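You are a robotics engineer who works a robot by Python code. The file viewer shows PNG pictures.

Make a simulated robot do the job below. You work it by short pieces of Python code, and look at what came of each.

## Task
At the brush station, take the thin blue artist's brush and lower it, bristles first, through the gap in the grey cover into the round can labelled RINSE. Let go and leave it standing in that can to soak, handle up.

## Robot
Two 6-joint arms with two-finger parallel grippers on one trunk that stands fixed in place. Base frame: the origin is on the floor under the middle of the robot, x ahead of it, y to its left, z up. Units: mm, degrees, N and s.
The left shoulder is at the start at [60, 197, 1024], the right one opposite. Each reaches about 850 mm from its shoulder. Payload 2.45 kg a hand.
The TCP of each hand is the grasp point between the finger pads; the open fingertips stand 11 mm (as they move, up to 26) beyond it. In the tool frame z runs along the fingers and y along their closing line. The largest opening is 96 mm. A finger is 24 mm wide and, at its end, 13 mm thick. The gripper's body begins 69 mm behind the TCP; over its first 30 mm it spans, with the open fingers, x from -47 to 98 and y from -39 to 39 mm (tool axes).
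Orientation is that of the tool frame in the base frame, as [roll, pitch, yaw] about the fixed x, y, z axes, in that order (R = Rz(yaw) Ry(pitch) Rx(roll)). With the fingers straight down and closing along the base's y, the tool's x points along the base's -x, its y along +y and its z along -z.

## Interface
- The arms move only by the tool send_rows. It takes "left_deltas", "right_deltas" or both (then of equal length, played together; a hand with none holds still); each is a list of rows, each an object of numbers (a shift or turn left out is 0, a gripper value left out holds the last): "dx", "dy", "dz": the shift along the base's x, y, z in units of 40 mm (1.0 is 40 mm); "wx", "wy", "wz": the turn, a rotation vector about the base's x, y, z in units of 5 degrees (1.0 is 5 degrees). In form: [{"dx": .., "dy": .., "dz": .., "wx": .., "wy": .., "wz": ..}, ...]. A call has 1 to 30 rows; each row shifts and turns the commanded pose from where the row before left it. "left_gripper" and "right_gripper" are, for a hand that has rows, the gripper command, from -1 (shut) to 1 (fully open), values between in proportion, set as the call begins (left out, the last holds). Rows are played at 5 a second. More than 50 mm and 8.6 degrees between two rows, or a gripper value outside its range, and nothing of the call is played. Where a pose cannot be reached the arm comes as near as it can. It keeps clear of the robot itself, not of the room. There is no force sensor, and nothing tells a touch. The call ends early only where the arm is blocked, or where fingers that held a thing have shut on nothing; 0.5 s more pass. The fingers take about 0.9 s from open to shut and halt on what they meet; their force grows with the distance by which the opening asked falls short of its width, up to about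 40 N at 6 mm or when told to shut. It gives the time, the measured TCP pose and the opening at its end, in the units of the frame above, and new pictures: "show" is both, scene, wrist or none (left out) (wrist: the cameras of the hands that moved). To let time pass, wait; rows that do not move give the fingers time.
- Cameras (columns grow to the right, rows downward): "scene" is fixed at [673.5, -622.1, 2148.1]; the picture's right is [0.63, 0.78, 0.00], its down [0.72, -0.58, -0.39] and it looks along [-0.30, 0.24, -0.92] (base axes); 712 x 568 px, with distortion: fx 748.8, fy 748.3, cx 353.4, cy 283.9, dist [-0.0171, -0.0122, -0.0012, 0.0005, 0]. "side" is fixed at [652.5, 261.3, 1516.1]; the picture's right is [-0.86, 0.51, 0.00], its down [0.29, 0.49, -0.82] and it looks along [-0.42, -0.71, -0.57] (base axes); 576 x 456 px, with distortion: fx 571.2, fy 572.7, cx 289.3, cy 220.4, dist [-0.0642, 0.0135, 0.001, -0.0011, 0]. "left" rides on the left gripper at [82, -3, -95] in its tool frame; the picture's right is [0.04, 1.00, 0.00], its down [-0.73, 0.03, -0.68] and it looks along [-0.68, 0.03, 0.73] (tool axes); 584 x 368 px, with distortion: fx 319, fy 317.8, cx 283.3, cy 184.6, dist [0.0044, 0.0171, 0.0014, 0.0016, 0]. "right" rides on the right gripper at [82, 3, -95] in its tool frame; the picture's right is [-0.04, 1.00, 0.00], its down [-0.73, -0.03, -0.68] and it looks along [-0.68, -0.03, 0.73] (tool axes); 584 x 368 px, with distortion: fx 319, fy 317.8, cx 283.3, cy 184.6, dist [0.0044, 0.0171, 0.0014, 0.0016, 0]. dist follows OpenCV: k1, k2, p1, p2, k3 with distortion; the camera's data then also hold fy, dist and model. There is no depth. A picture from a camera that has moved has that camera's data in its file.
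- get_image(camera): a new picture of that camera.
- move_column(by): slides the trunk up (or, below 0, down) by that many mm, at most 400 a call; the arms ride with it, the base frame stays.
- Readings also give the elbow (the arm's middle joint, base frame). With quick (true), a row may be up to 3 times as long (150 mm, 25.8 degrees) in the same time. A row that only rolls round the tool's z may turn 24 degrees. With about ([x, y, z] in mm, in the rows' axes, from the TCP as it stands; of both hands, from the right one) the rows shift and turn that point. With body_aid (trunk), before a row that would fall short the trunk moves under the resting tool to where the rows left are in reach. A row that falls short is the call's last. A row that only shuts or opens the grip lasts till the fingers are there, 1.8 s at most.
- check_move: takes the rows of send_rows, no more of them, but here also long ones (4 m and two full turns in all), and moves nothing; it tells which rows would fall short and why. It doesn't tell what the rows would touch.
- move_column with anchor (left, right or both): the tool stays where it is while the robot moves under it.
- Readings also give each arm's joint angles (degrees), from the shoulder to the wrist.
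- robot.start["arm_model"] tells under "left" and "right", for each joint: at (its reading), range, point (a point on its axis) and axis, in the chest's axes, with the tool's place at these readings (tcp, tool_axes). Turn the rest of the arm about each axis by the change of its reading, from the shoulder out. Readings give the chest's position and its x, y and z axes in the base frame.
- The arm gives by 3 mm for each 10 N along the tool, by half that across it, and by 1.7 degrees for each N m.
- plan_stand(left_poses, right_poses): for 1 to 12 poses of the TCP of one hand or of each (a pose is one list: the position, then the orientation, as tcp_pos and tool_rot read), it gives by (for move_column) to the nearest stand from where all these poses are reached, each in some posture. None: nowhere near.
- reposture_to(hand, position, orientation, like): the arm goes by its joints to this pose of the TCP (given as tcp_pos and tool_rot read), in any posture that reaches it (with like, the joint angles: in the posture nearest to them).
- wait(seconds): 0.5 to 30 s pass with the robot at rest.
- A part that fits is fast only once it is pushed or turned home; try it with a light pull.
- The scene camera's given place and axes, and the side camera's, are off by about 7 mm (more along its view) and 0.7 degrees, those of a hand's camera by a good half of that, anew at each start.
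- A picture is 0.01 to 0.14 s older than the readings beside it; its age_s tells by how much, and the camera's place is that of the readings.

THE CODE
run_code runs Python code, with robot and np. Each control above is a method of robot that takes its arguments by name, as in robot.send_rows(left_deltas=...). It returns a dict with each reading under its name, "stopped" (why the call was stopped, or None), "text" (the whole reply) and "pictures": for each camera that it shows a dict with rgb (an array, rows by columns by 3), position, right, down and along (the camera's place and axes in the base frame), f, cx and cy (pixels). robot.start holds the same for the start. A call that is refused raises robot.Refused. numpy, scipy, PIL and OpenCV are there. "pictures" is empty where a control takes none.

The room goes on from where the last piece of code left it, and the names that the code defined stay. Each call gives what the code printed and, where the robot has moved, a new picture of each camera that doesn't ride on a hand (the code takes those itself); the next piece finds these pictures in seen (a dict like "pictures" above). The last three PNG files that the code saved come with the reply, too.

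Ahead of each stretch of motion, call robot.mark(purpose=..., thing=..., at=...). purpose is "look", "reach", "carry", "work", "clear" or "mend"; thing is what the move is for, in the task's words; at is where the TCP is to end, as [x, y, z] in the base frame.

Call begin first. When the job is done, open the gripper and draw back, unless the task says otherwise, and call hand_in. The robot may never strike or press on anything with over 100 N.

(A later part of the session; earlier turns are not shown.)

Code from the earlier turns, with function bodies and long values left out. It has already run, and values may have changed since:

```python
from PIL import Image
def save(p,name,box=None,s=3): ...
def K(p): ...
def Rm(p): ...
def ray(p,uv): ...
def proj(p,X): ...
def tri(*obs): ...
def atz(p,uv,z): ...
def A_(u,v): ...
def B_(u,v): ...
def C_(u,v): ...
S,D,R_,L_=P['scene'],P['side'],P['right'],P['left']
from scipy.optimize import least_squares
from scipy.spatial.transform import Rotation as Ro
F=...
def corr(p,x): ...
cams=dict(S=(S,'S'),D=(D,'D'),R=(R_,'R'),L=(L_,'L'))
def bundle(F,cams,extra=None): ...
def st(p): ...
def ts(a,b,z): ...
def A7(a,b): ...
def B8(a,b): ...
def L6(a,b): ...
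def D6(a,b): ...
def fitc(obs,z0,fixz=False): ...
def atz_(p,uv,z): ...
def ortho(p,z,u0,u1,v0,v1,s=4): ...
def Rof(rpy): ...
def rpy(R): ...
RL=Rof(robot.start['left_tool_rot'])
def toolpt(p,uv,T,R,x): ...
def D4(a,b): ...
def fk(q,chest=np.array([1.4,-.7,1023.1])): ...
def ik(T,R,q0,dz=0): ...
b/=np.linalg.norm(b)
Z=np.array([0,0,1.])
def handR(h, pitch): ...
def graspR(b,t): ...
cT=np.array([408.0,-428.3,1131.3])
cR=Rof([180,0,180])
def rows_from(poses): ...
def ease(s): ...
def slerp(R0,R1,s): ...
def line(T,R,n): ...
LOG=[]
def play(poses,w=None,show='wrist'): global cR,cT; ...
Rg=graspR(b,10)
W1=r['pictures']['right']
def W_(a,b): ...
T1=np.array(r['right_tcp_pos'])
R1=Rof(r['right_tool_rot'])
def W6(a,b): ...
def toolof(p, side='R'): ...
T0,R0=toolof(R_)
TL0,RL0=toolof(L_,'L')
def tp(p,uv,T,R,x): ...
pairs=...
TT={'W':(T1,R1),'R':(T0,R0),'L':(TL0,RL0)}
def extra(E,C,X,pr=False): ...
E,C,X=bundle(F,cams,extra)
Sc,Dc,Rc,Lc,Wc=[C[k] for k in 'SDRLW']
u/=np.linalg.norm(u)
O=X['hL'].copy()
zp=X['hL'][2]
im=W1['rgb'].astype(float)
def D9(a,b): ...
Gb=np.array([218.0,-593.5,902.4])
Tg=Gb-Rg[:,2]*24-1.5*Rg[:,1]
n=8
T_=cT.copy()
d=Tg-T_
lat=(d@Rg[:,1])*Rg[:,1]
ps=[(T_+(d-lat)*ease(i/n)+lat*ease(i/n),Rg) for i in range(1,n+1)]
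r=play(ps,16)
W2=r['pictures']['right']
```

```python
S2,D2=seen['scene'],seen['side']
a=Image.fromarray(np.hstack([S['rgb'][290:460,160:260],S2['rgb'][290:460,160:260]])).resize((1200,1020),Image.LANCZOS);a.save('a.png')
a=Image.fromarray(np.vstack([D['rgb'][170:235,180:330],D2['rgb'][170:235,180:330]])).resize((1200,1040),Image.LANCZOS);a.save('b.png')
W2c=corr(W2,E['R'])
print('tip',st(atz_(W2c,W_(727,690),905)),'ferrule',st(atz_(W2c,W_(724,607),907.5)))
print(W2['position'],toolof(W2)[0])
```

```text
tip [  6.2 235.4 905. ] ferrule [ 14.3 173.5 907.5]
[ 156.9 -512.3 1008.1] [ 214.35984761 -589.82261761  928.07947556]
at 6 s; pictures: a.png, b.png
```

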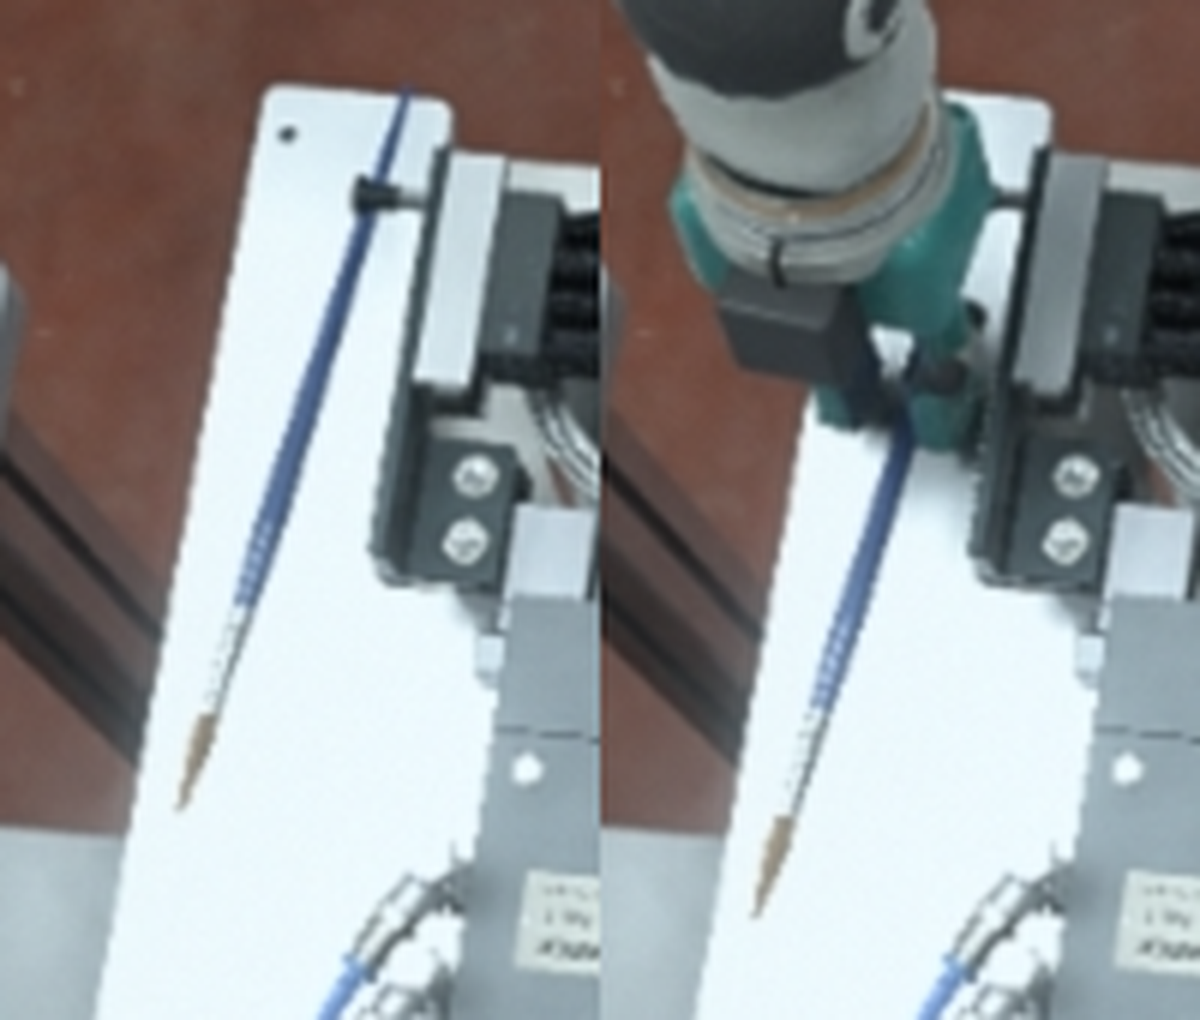

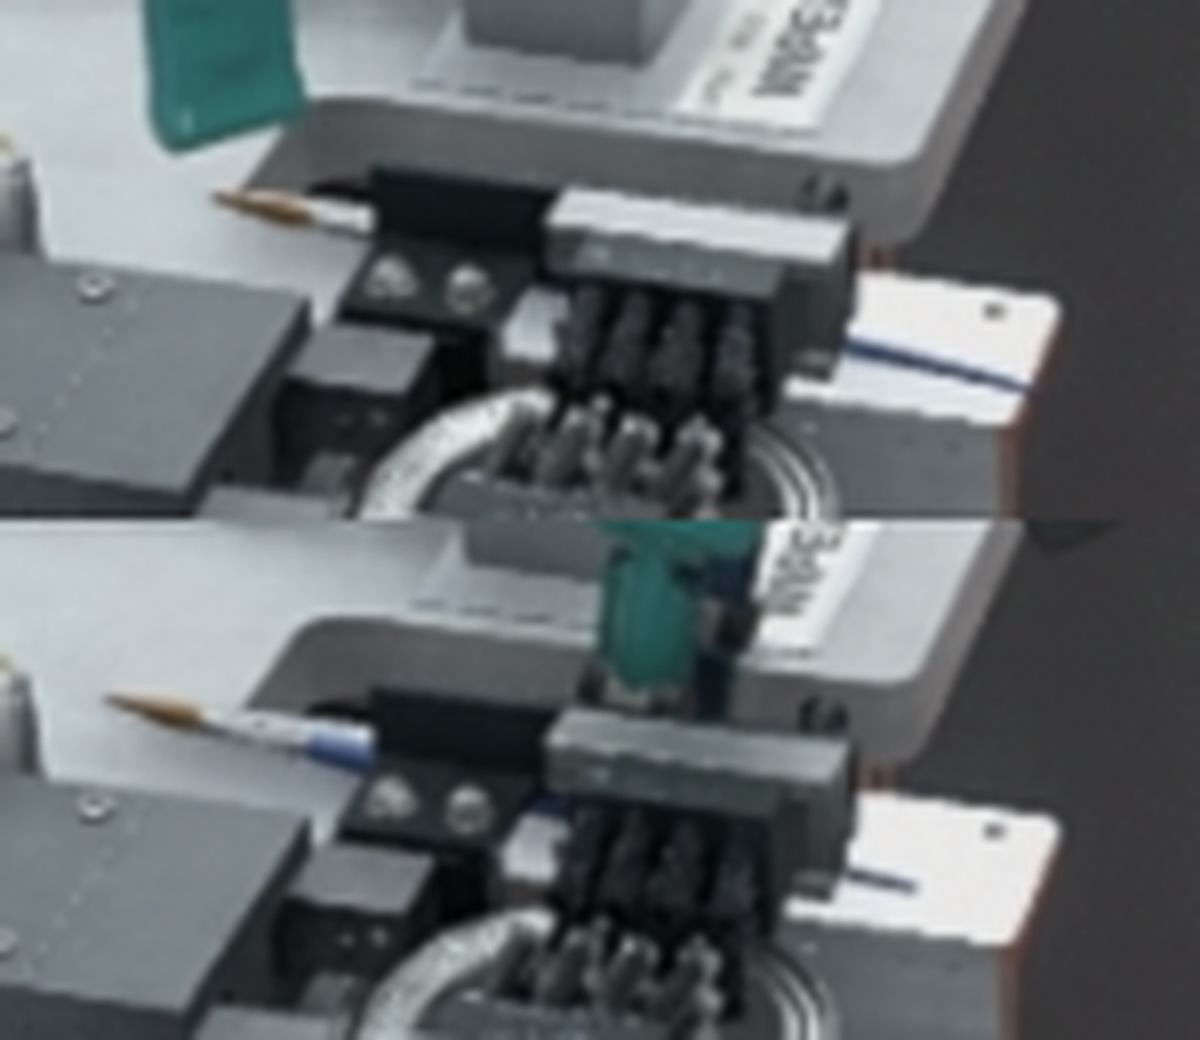

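```python
for T_,R__,rr in LOG: print(T_.round(1),fk(rr['right_joint angles'])[0].round(1),rr['right_tcp_pos'])
obs={'g11':W_(1145,743),'g12':W_(1427,730),'g14':W_(1290,814),'bo':W_(1024,624),'bi':W_(1153,616)}
def rs(x):
    p=dict(W2c);p['position']=W2c['position']+x
    return np.concatenate([proj(p,X[n])[0]-uv for n,uv in obs.items()])
s=least_squares(rs,np.zeros(3));print(s.x,s.fun.round(1),toolof(W2)[0]+s.x)
T2,R2=toolof(W2)
im=W2['rgb'].astype(float)
for row in (5,40,80,110,165,185,205,220,235):
    sg=(im[row,268:297,2]-im[row,268:297,0]);m=np.clip((sg-25)/(sg.max()*0.7-25),0,1);c=268+(m*np.arange(29)).sum()/m.sum()
    p=atz_(W2c,(c,row),zp+3.5);wd=m.sum()/319*((p-W2c['position'])@W2c['along'])
    print(row,round(c,1),p.round(1),st(p),round(wd,1),(R2.T@(p-T2)).round(1))
```

```text
[ 203.  -585.2  989.6] [ 203.6 -587.3  992.2] [203.2, -585.6, 990.0]
[ 214.3 -591.1  926.2] [ 214.7 -591.7  929.7] [214.0, -591.3, 927.1]
[ 0.10476849 -1.64931399  0.53867213] [ 0.2  0.1 -0.3 -0.2 -0.   0.1 -0.3 -0.2  0.4  0.2] [ 214.4646161  -591.4719316   928.61814769]
5 277.9 [ 185.9 -546.8  902.2] [ 32.   31.4 902.2] 3.9 [55.1  3.9 16.8]
40 279.5 [ 192.5 -555.3  902.2] [ 30.6  42.1 902.2] 4.5 [44.5  3.9 18.6]
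80 281.1 [ 201.6 -567.3  902.2] [ 28.6  57.  902.2] 5.3 [29.7  3.7 21.2]
110 282.4 [ 210.  -578.2  902.2] [ 26.9  70.7 902.2] 5.2 [16.1  3.6 23.5]
165 285.0 [ 230.5 -604.6  902.2] [ 22.7 103.8 902.2] 6.9 [-16.9   3.5  29.2]
185 286.2 [ 240.3 -617.1  902.2] [ 20.8 119.6 902.2] 7.5 [-32.5   3.6  31.9]
205 287.0 [ 251.7 -631.9  902.2] [ 18.4 138.2 902.2] 8.1 [-51.    3.4  35.1]
220 287.6 [ 261.7 -644.9  902.2] [ 16.3 154.4 902.2] 8.4 [-67.1   3.3  37.8]
235 288.4 [ 273.3 -659.8  902.2] [ 14.  173.2 902.2] 7.3 [-85.8   3.3  41. ]
at 6 s; pictures: none, as the robot has not moved
```

```python
Tg2=cT+27*b+2.5*Rg[:,1];Tg2[2]=926.7
T_=cT.copy();d=Tg2-T_
ps=[(T_+d*s+Z*h,Rg) for s,h in [(.1,2.2),(.5,2.8),(.9,1.8),(1,0)]]
robot.mark(purpose='reach',thing="thin blue artist's brush",at=Tg2.tolist())
r=play(ps,None)
W3=r['pictures']['right'];save(W3,'a.png',(190,70,380,300),4)
im=W3['rgb'].astype(float);sg=(im[80,255:300,2]-im[80,255:300,0]);m=np.clip((sg-30)/(sg.max()*0.7-30),0,1);c=255+(m*np.arange(45)).sum()/m.sum();print('brush col',c)
if 268<c<285:
    r=play([(cT,cR)],0)
    W4=r['pictures']['right'];save(W4,'b.png',None,2.5)
```

```text
stopped None cmd [ 232.8 -610.9  926.7] [180.   10.  127.7]
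t: 6.8
left_tcp_pos: [370.3, -2.8, 1224.8]
left_tool_rot: [180.0, 0.0, 180.0]
left_grip_width: 96.1
left_joint angles: [-46.9, 24.5, 0.0, 64.6, -14.0, 105.5, 44.9]
left_elbow: [177.8, 178.3, 1340.0]
right_tcp_pos: [232.4, -612.3, 928.5]
right_tool_rot: [179.8, 9.8, 127.9]
right_grip_width: 16.2
right_joint angles: [65.2, 7.1, 0.0, 106.2, -8.8, 39.3, -8.7]
right_elbow: [93.4, -375.1, 1309.2]
right joints allow a turn about the tool's z of: [180.0, -160.0]
trunk travel left (down, up): [-499.0, 91.0]
chest position: [1.2, -0.6, 1023.1]
chest axes: [[1.0, 0.0001, -0.0003], [-0.0001, 1.0, 0.0], [0.0003, 0.0, 1.0]]
brush col 275.80099502487565
stopped None cmd [ 232.8 -610.9  926.7] [180.   10.  127.7]
t: 8.0
left_tcp_pos: [369.8, -2.4, 1224.6]
left_tool_rot: [180.0, 0.0, 180.0]
left_grip_width: 96.1
left_joint angles: [-47.0, 24.4, 0.0, 64.7, -14.0, 105.4, 45.0]
left_elbow: [176.6, 179.4, 1341.0]
right_tcp_pos: [232.3, -612.5, 931.1]
right_tool_rot: [179.8, 9.8, 127.9]
right_grip_width: 0.2
right_joint angles: [65.1, 6.9, 0.0, 106.0, -8.7, 39.7, -8.8]
right_elbow: [91.8, -373.5, 1308.8]
right joints allow a turn about the tool's z of: [180.0, -160.0]
trunk travel left (down, up): [-499.0, 91.0]
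chest position: [1.1, -0.3, 1023.1]
chest axes: [[1.0, 0.0001, -0.0002], [-0.0001, 1.0, -0.0004], [0.0002, 0.0004, 1.0]]
at 8 s; pictures: scene, side, a.png, b.png
```

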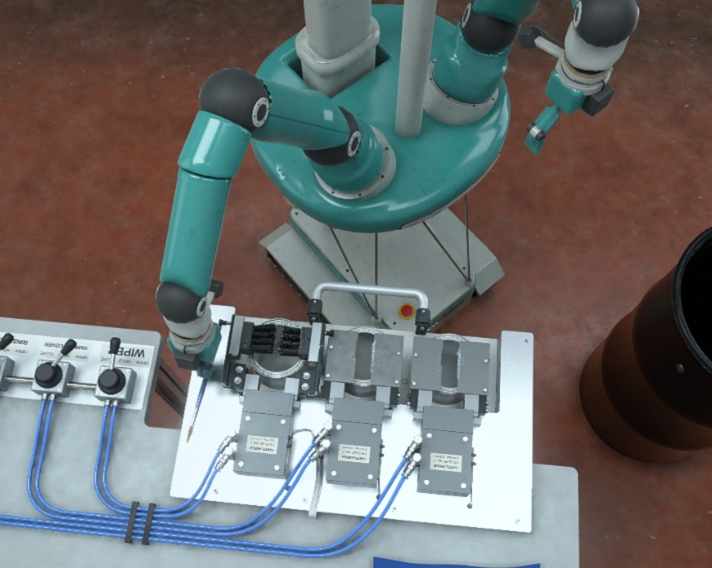

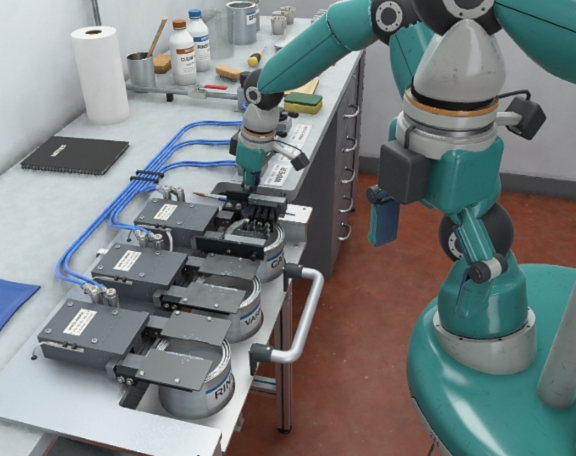

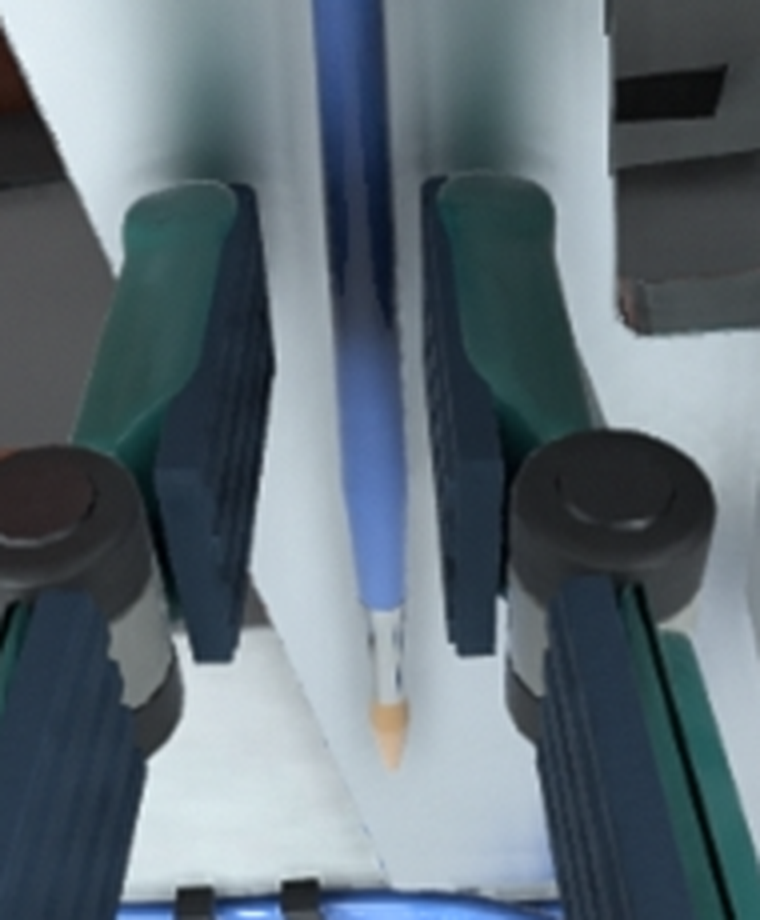

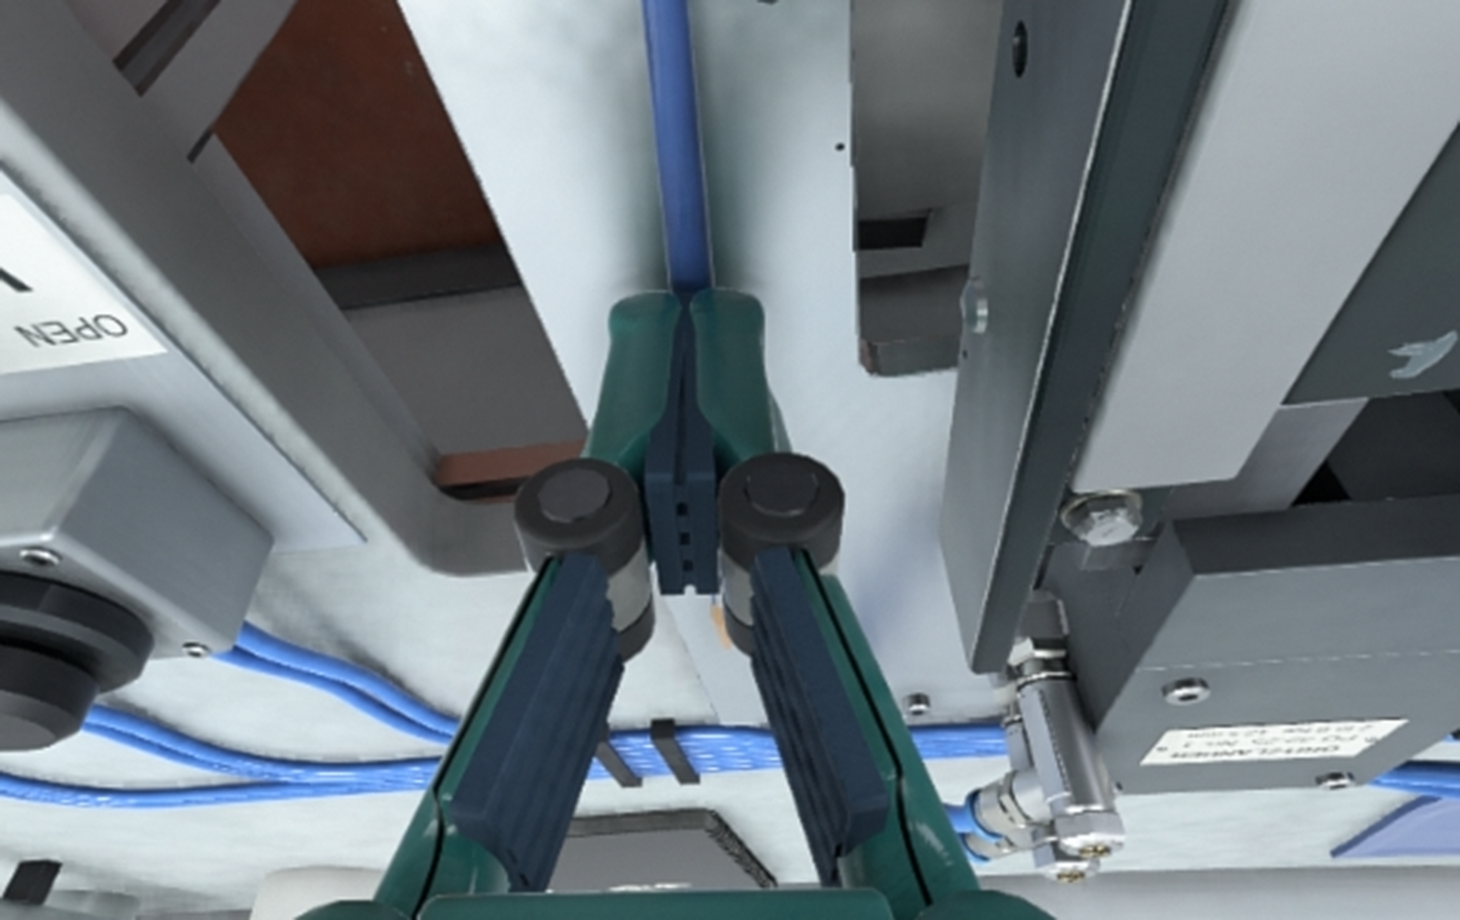

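```python
b2=Ro.from_euler('z',1.0,degrees=True).apply(b)
Rg2=graspR(b2,6)
T_=cT.copy();Tg3=T_+1.5*b+0.7*Rg[:,1];Tg3[2]=921.5
up=T_+Z*4.5
ps=[(up,Rg),(up,slerp(Rg,Rg2,.3)),(up,slerp(Rg,Rg2,.7)),(up+(Tg3-up)*.3,Rg2),(up+(Tg3-up)*.75,Rg2),(Tg3,Rg2)]
robot.mark(purpose='mend',thing="thin blue artist's brush",at=Tg3.tolist())
r=play(ps,17)
W5=r['pictures']['right'];save(W5,'a.png',None,2.5);save(W5,'b.png',(190,70,380,300),4)
print(fk(r['right_joint angles'])[0],toolof(W5)[0])
```

```text
stopped None cmd [ 234.2 -611.7  921.5] [180.    6.  128.7]
t: 9.5
left_tcp_pos: [369.7, -2.4, 1224.8]
left_tool_rot: [180.0, 0.0, 180.0]
left_grip_width: 96.1
left_joint angles: [-47.0, 24.4, 0.0, 64.7, -14.0, 105.4, 45.0]
left_elbow: [176.6, 179.4, 1341.0]
right_tcp_pos: [236.1, -611.8, 924.2]
right_tool_rot: [-179.9, 6.0, 128.7]
right_grip_width: 16.7
right_joint angles: [64.1, 9.4, 0.0, 102.7, -10.3, 44.3, -7.6]
right_elbow: [96.8, -384.3, 1302.7]
right joints allow a turn about the tool's z of: [180.0, -160.0]
trunk travel left (down, up): [-499.0, 91.0]
chest position: [1.1, -0.3, 1023.1]
chest axes: [[1.0, 0.0001, -0.0002], [-0.0001, 1.0, -0.0003], [0.0002, 0.0003, 1.0]]
[ 235.63106325 -612.2807369   925.92140004] [ 232.6782467  -610.98289765  923.68382812]
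at 9 s; pictures: scene, side, a.png, b.png
```

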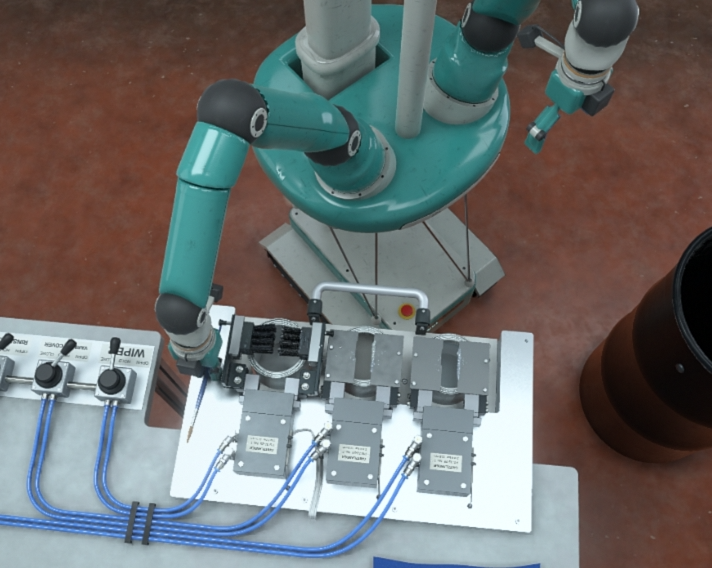

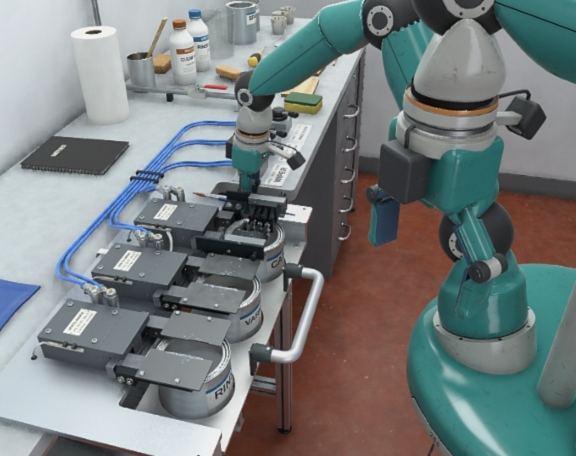

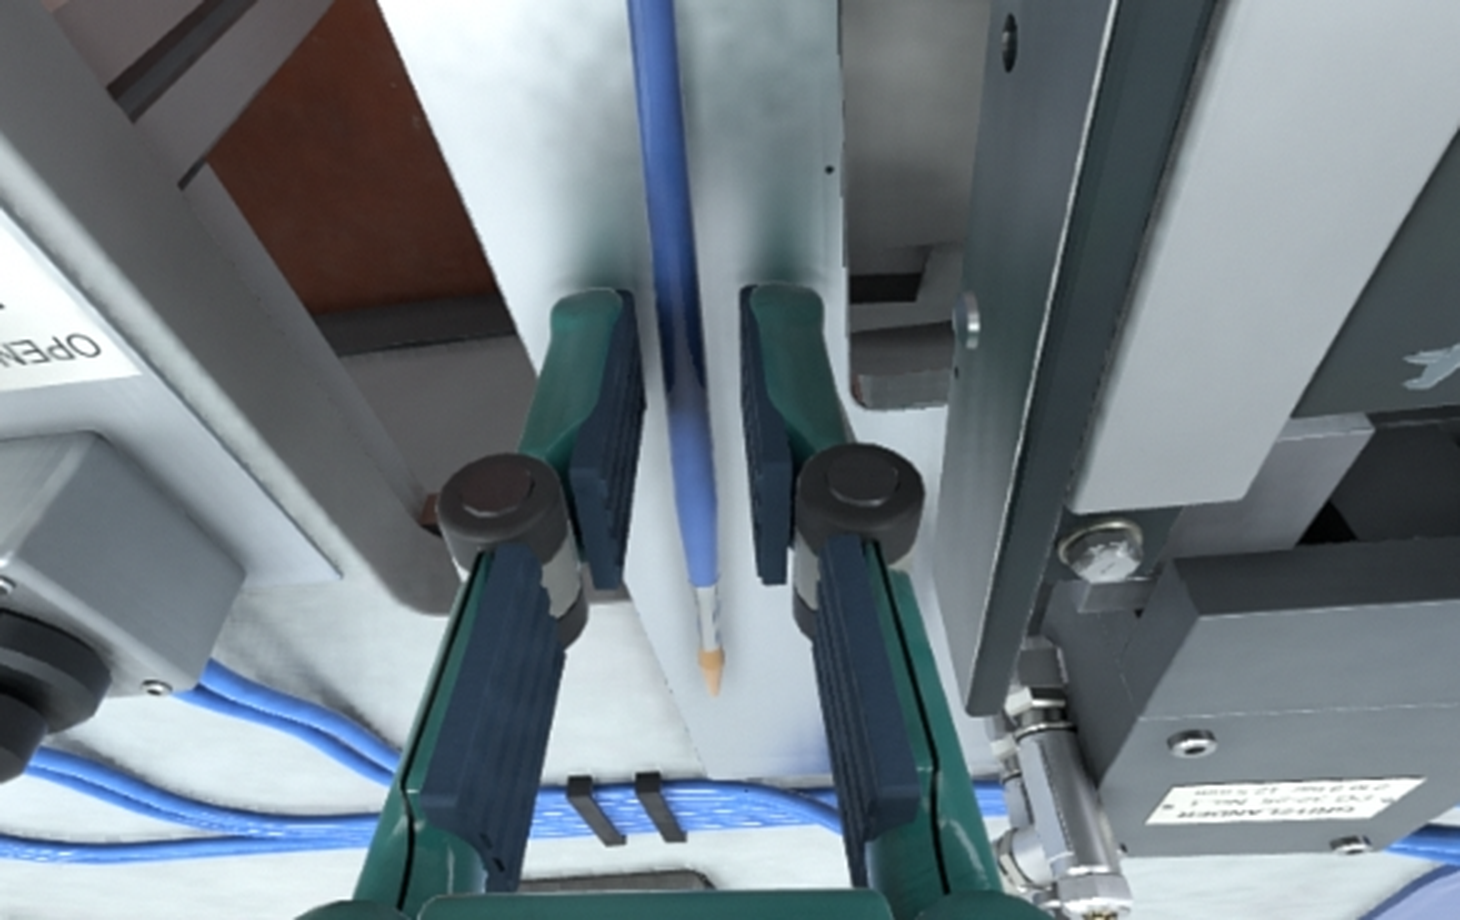

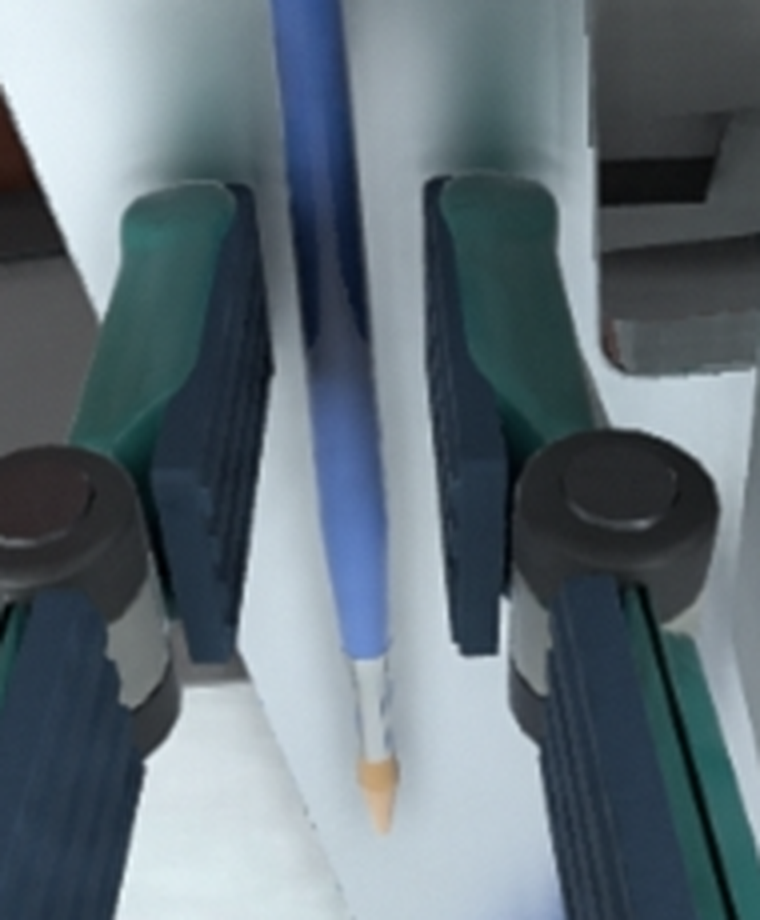

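```python
robot.mark(purpose='mend',thing="thin blue artist's brush",at=(cT-Z*.7).tolist())
r=play([(cT-Z*.7,cR),(cT-Z*.7,cR),(cT-Z*.7,cR)],3.0)
W6p=r['pictures']['right'];save(W6p,'a.png',None,2.5);save(W6p,'b.png',(210,70,340,200),7)
print(fk(r['right_joint angles'])[0],toolof(W6p)[0])
```

```text
stopped None cmd [ 234.2 -611.7  920.8] [180.    6.  128.7]
t: 10.6
left_tcp_pos: [369.7, -2.4, 1224.7]
left_tool_rot: [180.0, 0.0, 180.0]
left_grip_width: 96.1
left_joint angles: [-47.0, 24.4, 0.0, 64.7, -14.0, 105.4, 45.0]
left_elbow: [176.6, 179.4, 1341.0]
right_tcp_pos: [236.3, -612.2, 923.7]
right_tool_rot: [-179.8, 6.0, 128.7]
right_grip_width: 8.0
right_joint angles: [64.1, 9.5, 0.0, 102.7, -10.4, 44.3, -7.5]
right_elbow: [98.3, -381.8, 1302.2]
right joints allow a turn about the tool's z of: [180.0, -160.0]
trunk travel left (down, up): [-499.0, 91.0]
chest position: [1.1, -0.3, 1023.1]
chest axes: [[1.0, 0.0, -0.0001], [0.0, 1.0, -0.0003], [0.0001, 0.0003, 1.0]]
[ 235.43754538 -612.21939237  925.14244255] [ 232.75117506 -611.33542195  923.2076155 ]
at 11 s; pictures: scene, side, a.png, b.png
```

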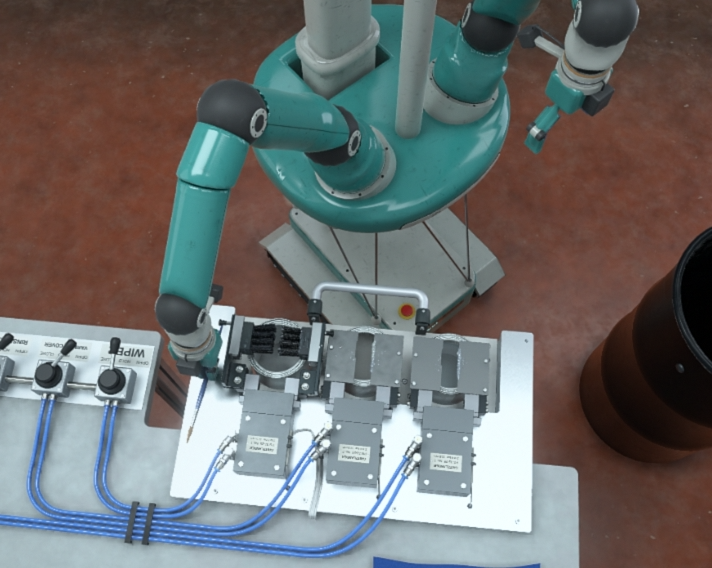

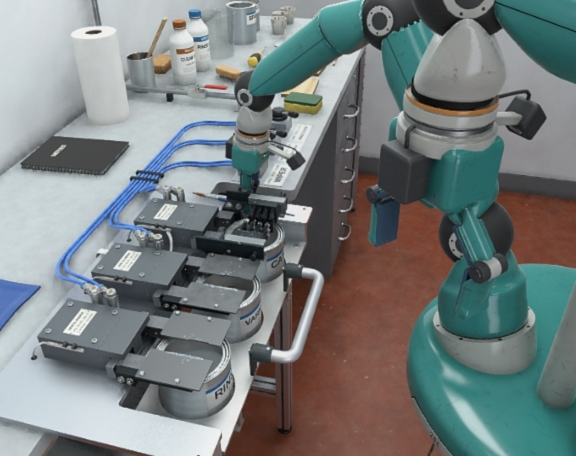

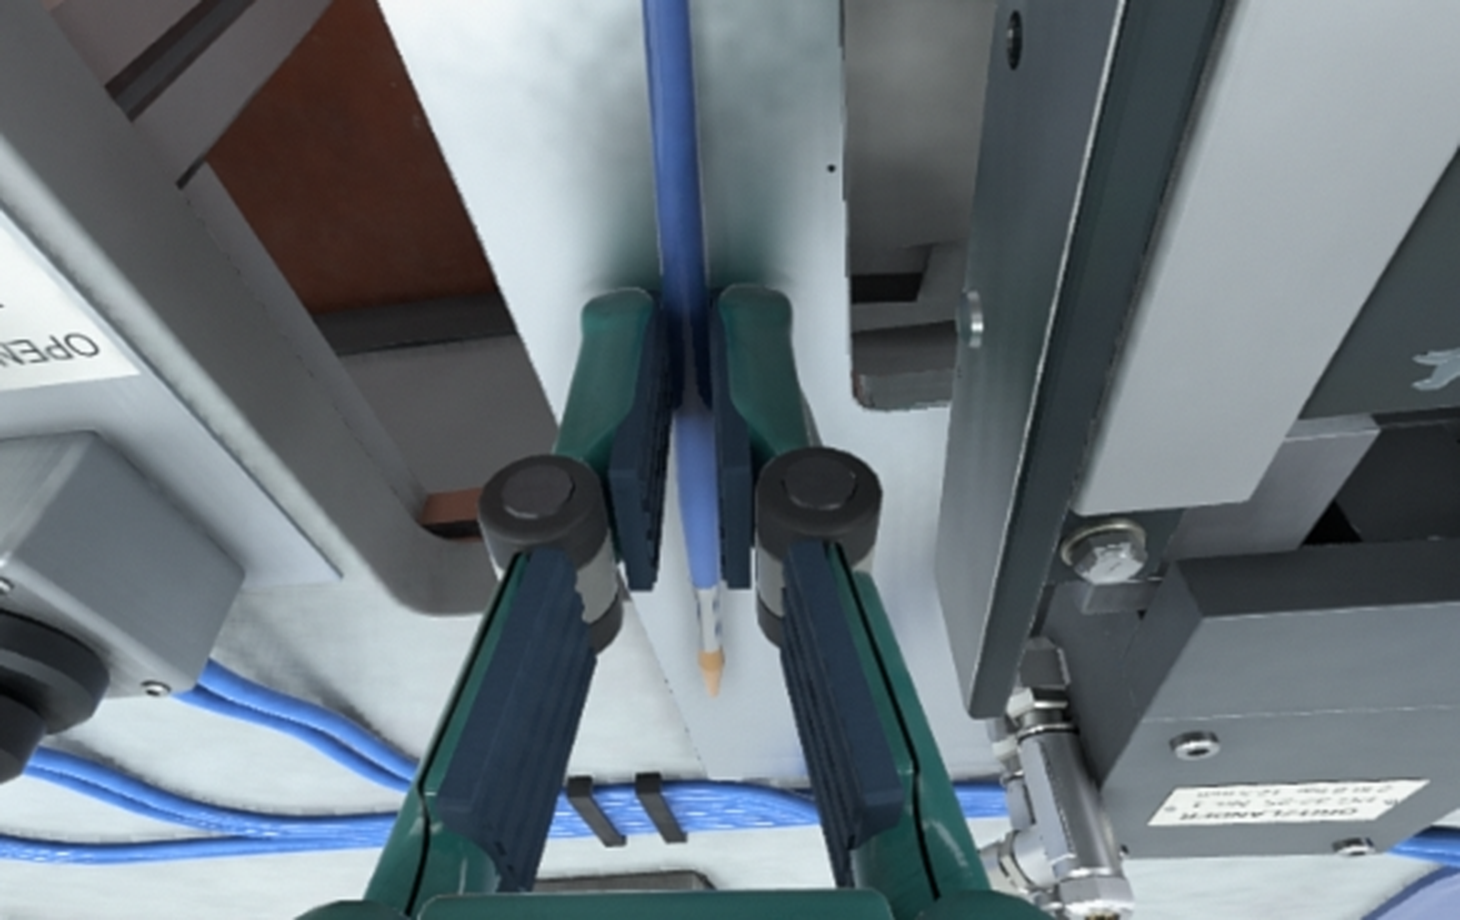

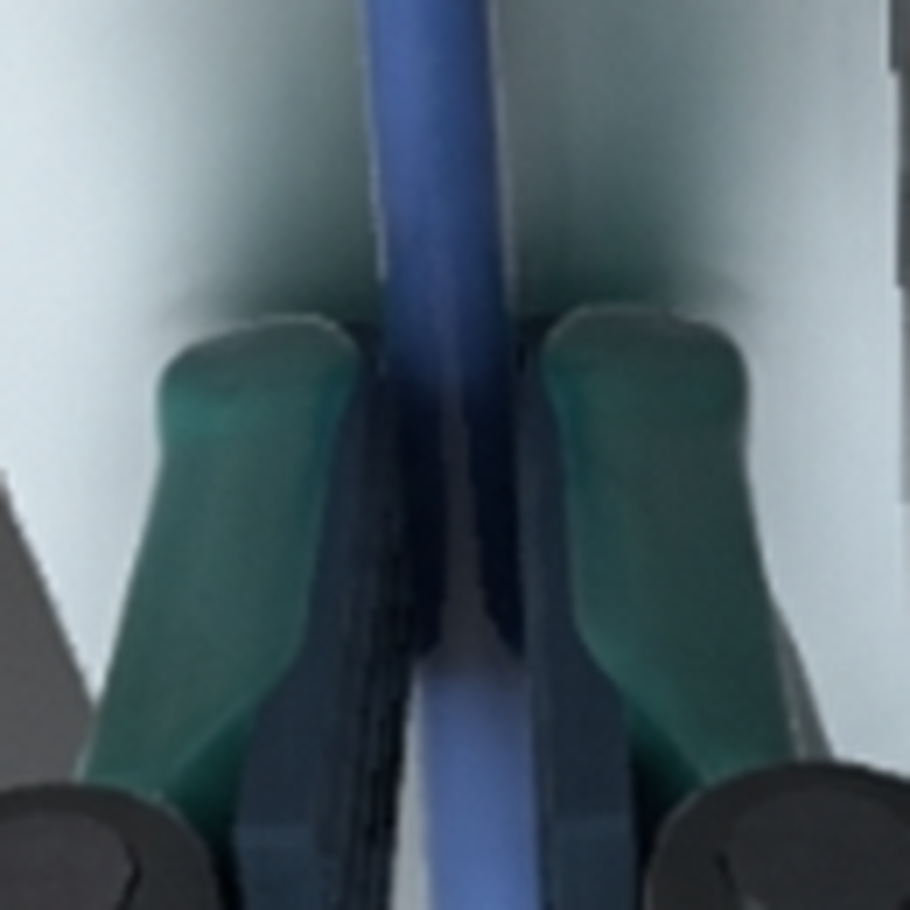

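```python
T_=cT.copy();n=6
ps=[(T_+Z*95*ease(i/n)-u*9*ease(min(1,i/3.)),cR) for i in range(1,n+1)]
robot.mark(purpose='carry',thing="thin blue artist's brush",at=ps[-1][0].tolist())
r=play(ps,None,show='both')
W7=r['pictures']['right'];save(W7,'a.png',None,2.5)
print(r['pictures'].keys())
S7=robot.get_image(camera='scene')['pictures']['scene'];D7=robot.get_image(camera='side')['pictures']['side']
save(D7,'b.png',(170,110,320,200),8);save(S7,'c.png',(140,300,260,440),7)
```

```text
stopped None cmd [ 227.9 -618.1 1015.8] [180.    6.  128.7]
t: 12.2
left_tcp_pos: [369.9, -2.8, 1224.7]
left_tool_rot: [180.0, 0.0, 180.0]
left_grip_width: 96.1
left_joint angles: [-47.0, 24.4, 0.0, 64.7, -14.0, 105.4, 45.0]
left_elbow: [175.9, 176.9, 1338.2]
right_tcp_pos: [227.7, -618.4, 1017.1]
right_tool_rot: [-179.9, 6.0, 128.7]
right_grip_width: 8.0
right_joint angles: [63.3, 3.0, 0.0, 92.7, -8.7, 60.6, -9.9]
right_elbow: [83.9, -355.1, 1321.4]
right joints allow a turn about the tool's z of: [180.0, -160.0]
trunk travel left (down, up): [-499.0, 91.0]
chest position: [1.2, -0.7, 1023.1]
chest axes: [[1.0, 0.0, -0.0003], [0.0, 1.0, 0.0], [0.0003, 0.0, 1.0]]
dict_keys(['scene', 'right'])
at 12 s; pictures: scene, side, a.png, b.png, c.png
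```

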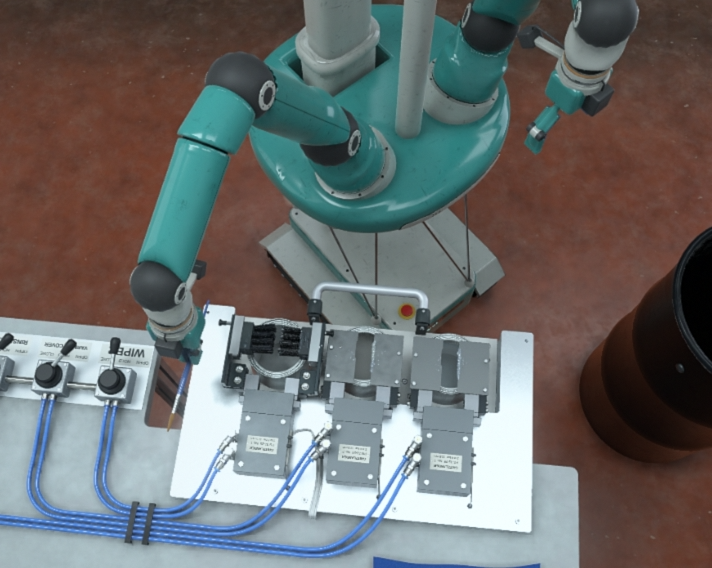

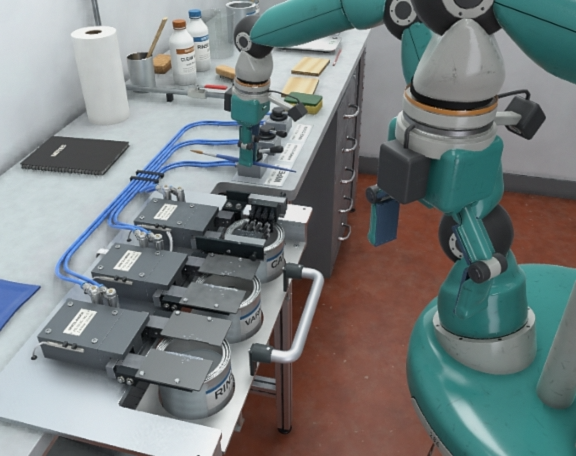

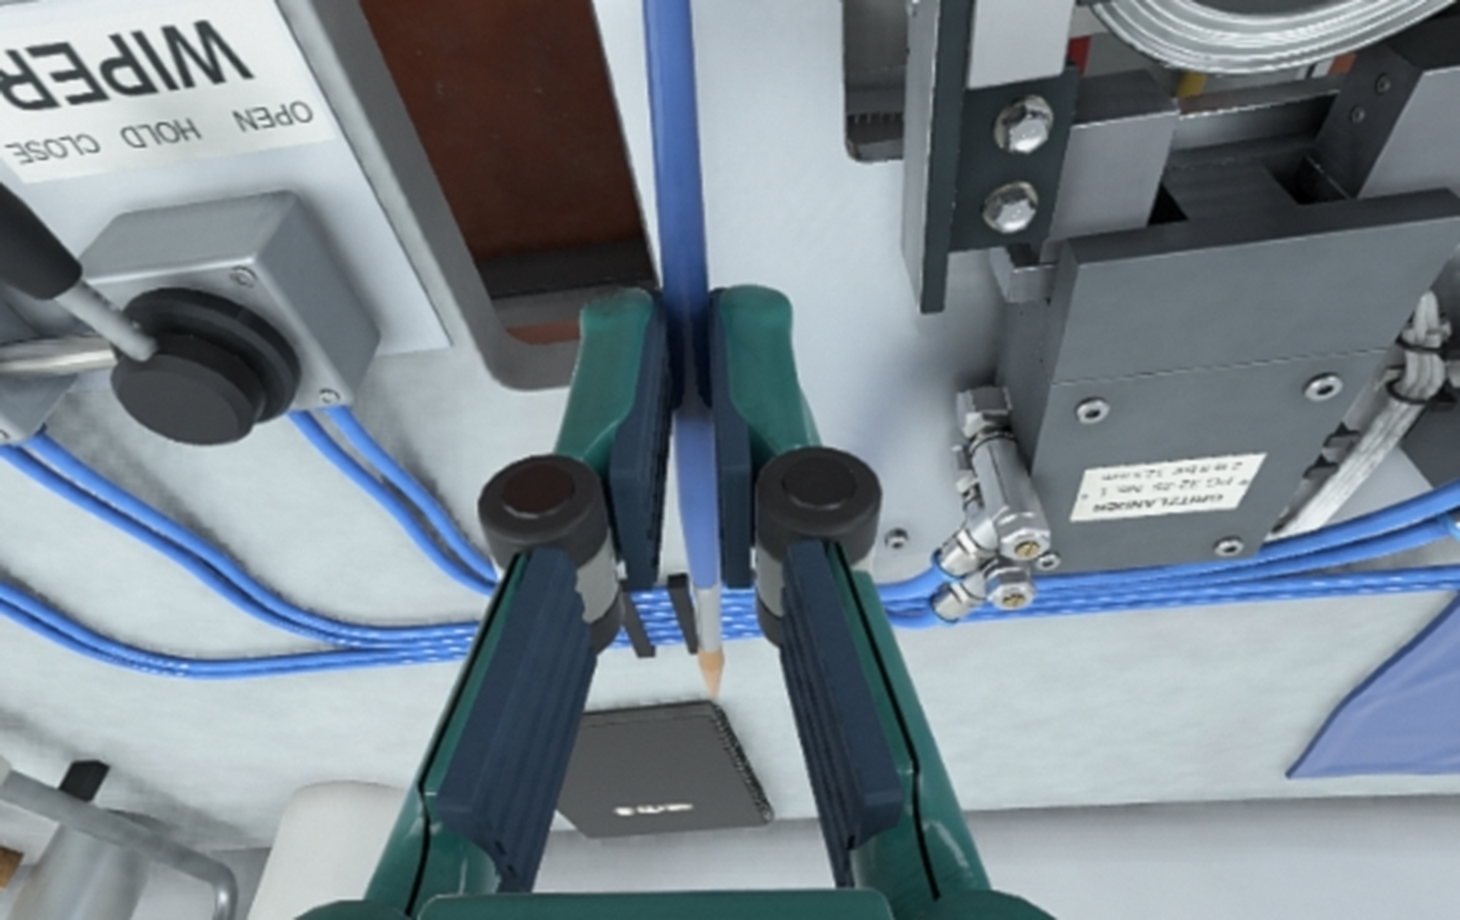

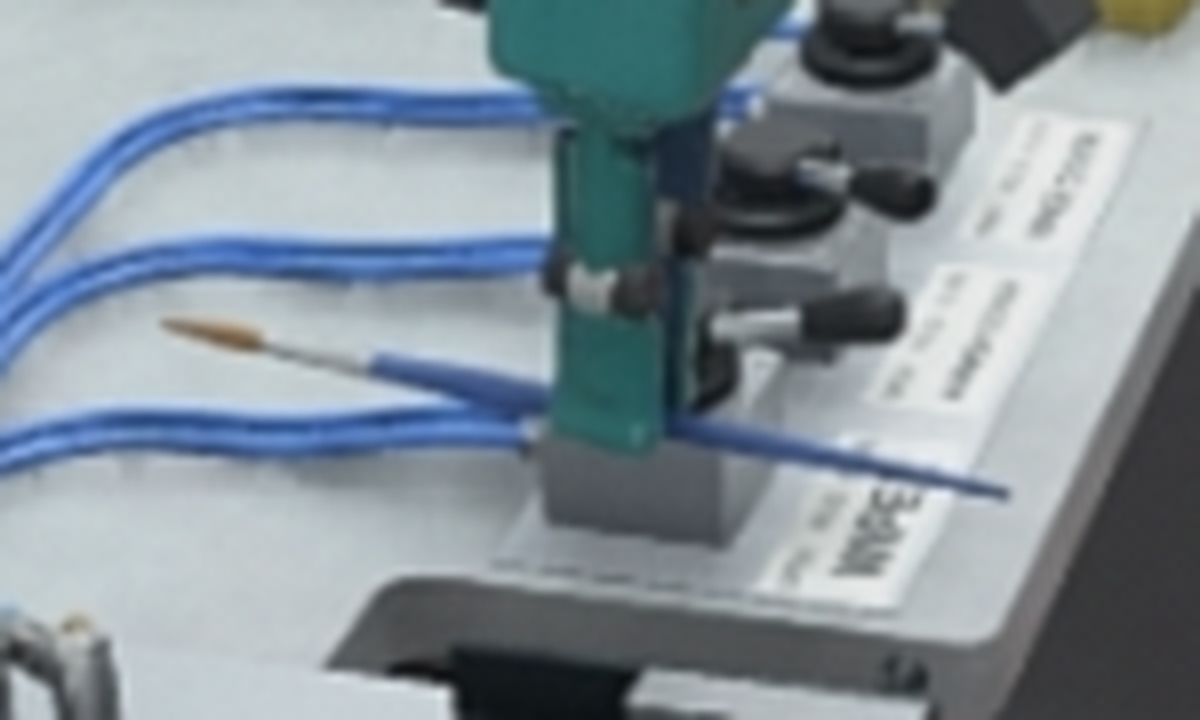

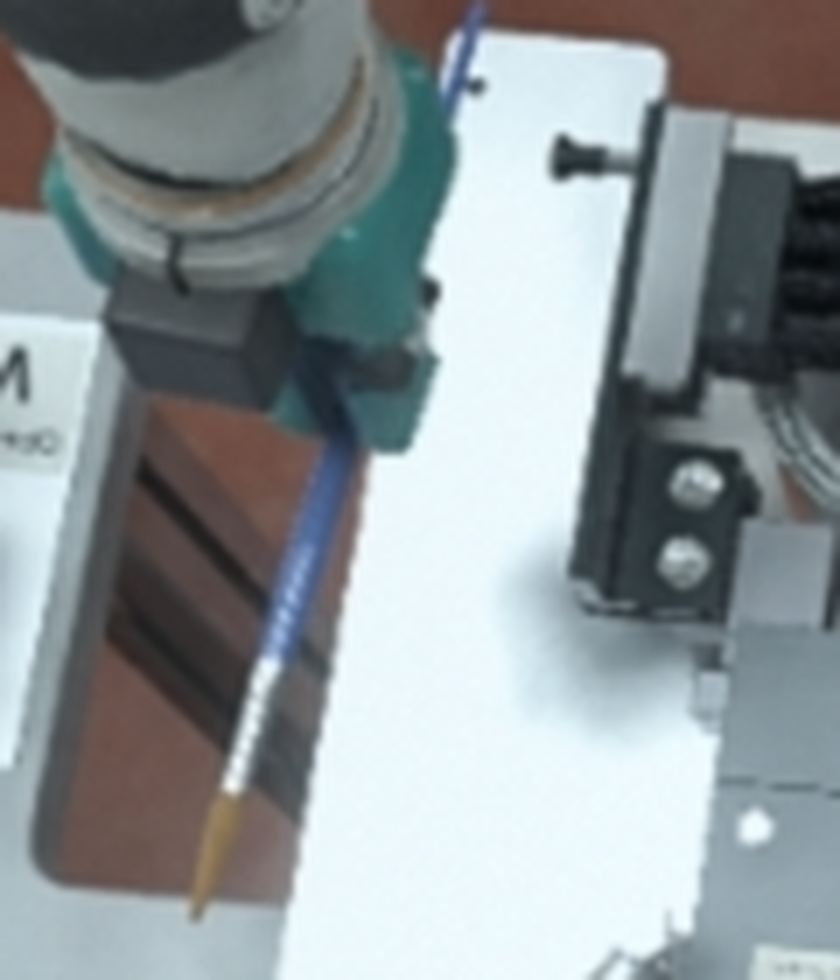

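```python
def crop(x0,y0,s): return lambda a,b:(x0+(a+.5)/s-.5,y0+(b+.5)/s-.5)
d8=crop(170,110,8);s7=crop(140,300,7)
T7=np.array(r['right_tcp_pos']);R7=Rof(r['right_tool_rot']);W7c=corr(W7,E['R']);print(toolof(W7)[0])
for n,o in [('tip',[(Sc,s7(194,921)),(Dc,d8(161,323)),(W7c,W_(713,698))]),('tip2',[(Sc,s7(194,921)),(Dc,d8(161,323))]),('fer',[(Sc,s7(274,660)),(Dc,d8(370,365)),(W7c,W_(707,587))]),('end',[(Sc,s7(482,2)),(Dc,d8(1010,495))])]:
    x,e=tri(*o);print(n,x,e,(R7.T@(x-T7)).round(1))
print({n:st(X[n]) for n in ['r1','r2','r3','r4']})
fitc([(Lc,L6(*q)) for q in [(430,137),(560,160),(700,250),(775,380),(785,470),(750,550)]]+[(Dc,D6(*q)) for q in [(200,645),(280,703),(380,716),(500,685),(590,610),(628,530)]],850)
fitc([(Lc,L6(*q)) for q in [(330,305),(430,340),(520,410),(600,505),(260,568),(380,650)]]+[(Dc,D6(*q)) for q in [(553,290),(553,350),(510,410),(210,295),(255,235)]]+[(Sc,A_(1012,408)),(Sc,A_(1016,246))],920)
x,e=tri((Sc,A_(856,389)),(Lc,L6(191,210)));print('tray screw',st(x),e)
```

```text
[ 228.17305775 -616.48460114 1016.18432148]
tip [ 304.8 -713.6  998.7] [0.6, 0.2, 0.6] [-119.9    0.7   31.1]
tip2 [ 304.3 -714.2  998.2] [0.1, 0.1] [-1.20e+02 -1.00e-01  3.16e+01]
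fer [ 268.6 -667.   999. ] [1.4, 1.2, 0.6] [-61.3   1.6  24.6]
end [ 165.1 -539.4  993. ] [0.1, 0.1] [102.8   0.6  13.4]
{'r1': array([371.5,  55.1, 935.5]), 'r2': array([371.5, 104.4, 935.8]), 'r3': array([488.3,  54.5, 935.9]), 'r4': array([488.3, 104.6, 936. ])}
[429.5  60.1 850.8  55.4] [-0.5  0.3  2.   0.2 -0.2  0.3  0.   0.3 -0.4 -0.7 -1.2 -0.2]
[428.7  59.6 920.5  41.6] [ 0.4 -0.3 -1.8  1.  -0.4  0.1 -0.   1.1  1.  -0.7  1.4 -0.5 -1.2]
tray screw [358.2  79.8 852.7] [0.0, 0.0]
at 12 s; pictures: none, as the robot has not moved
```

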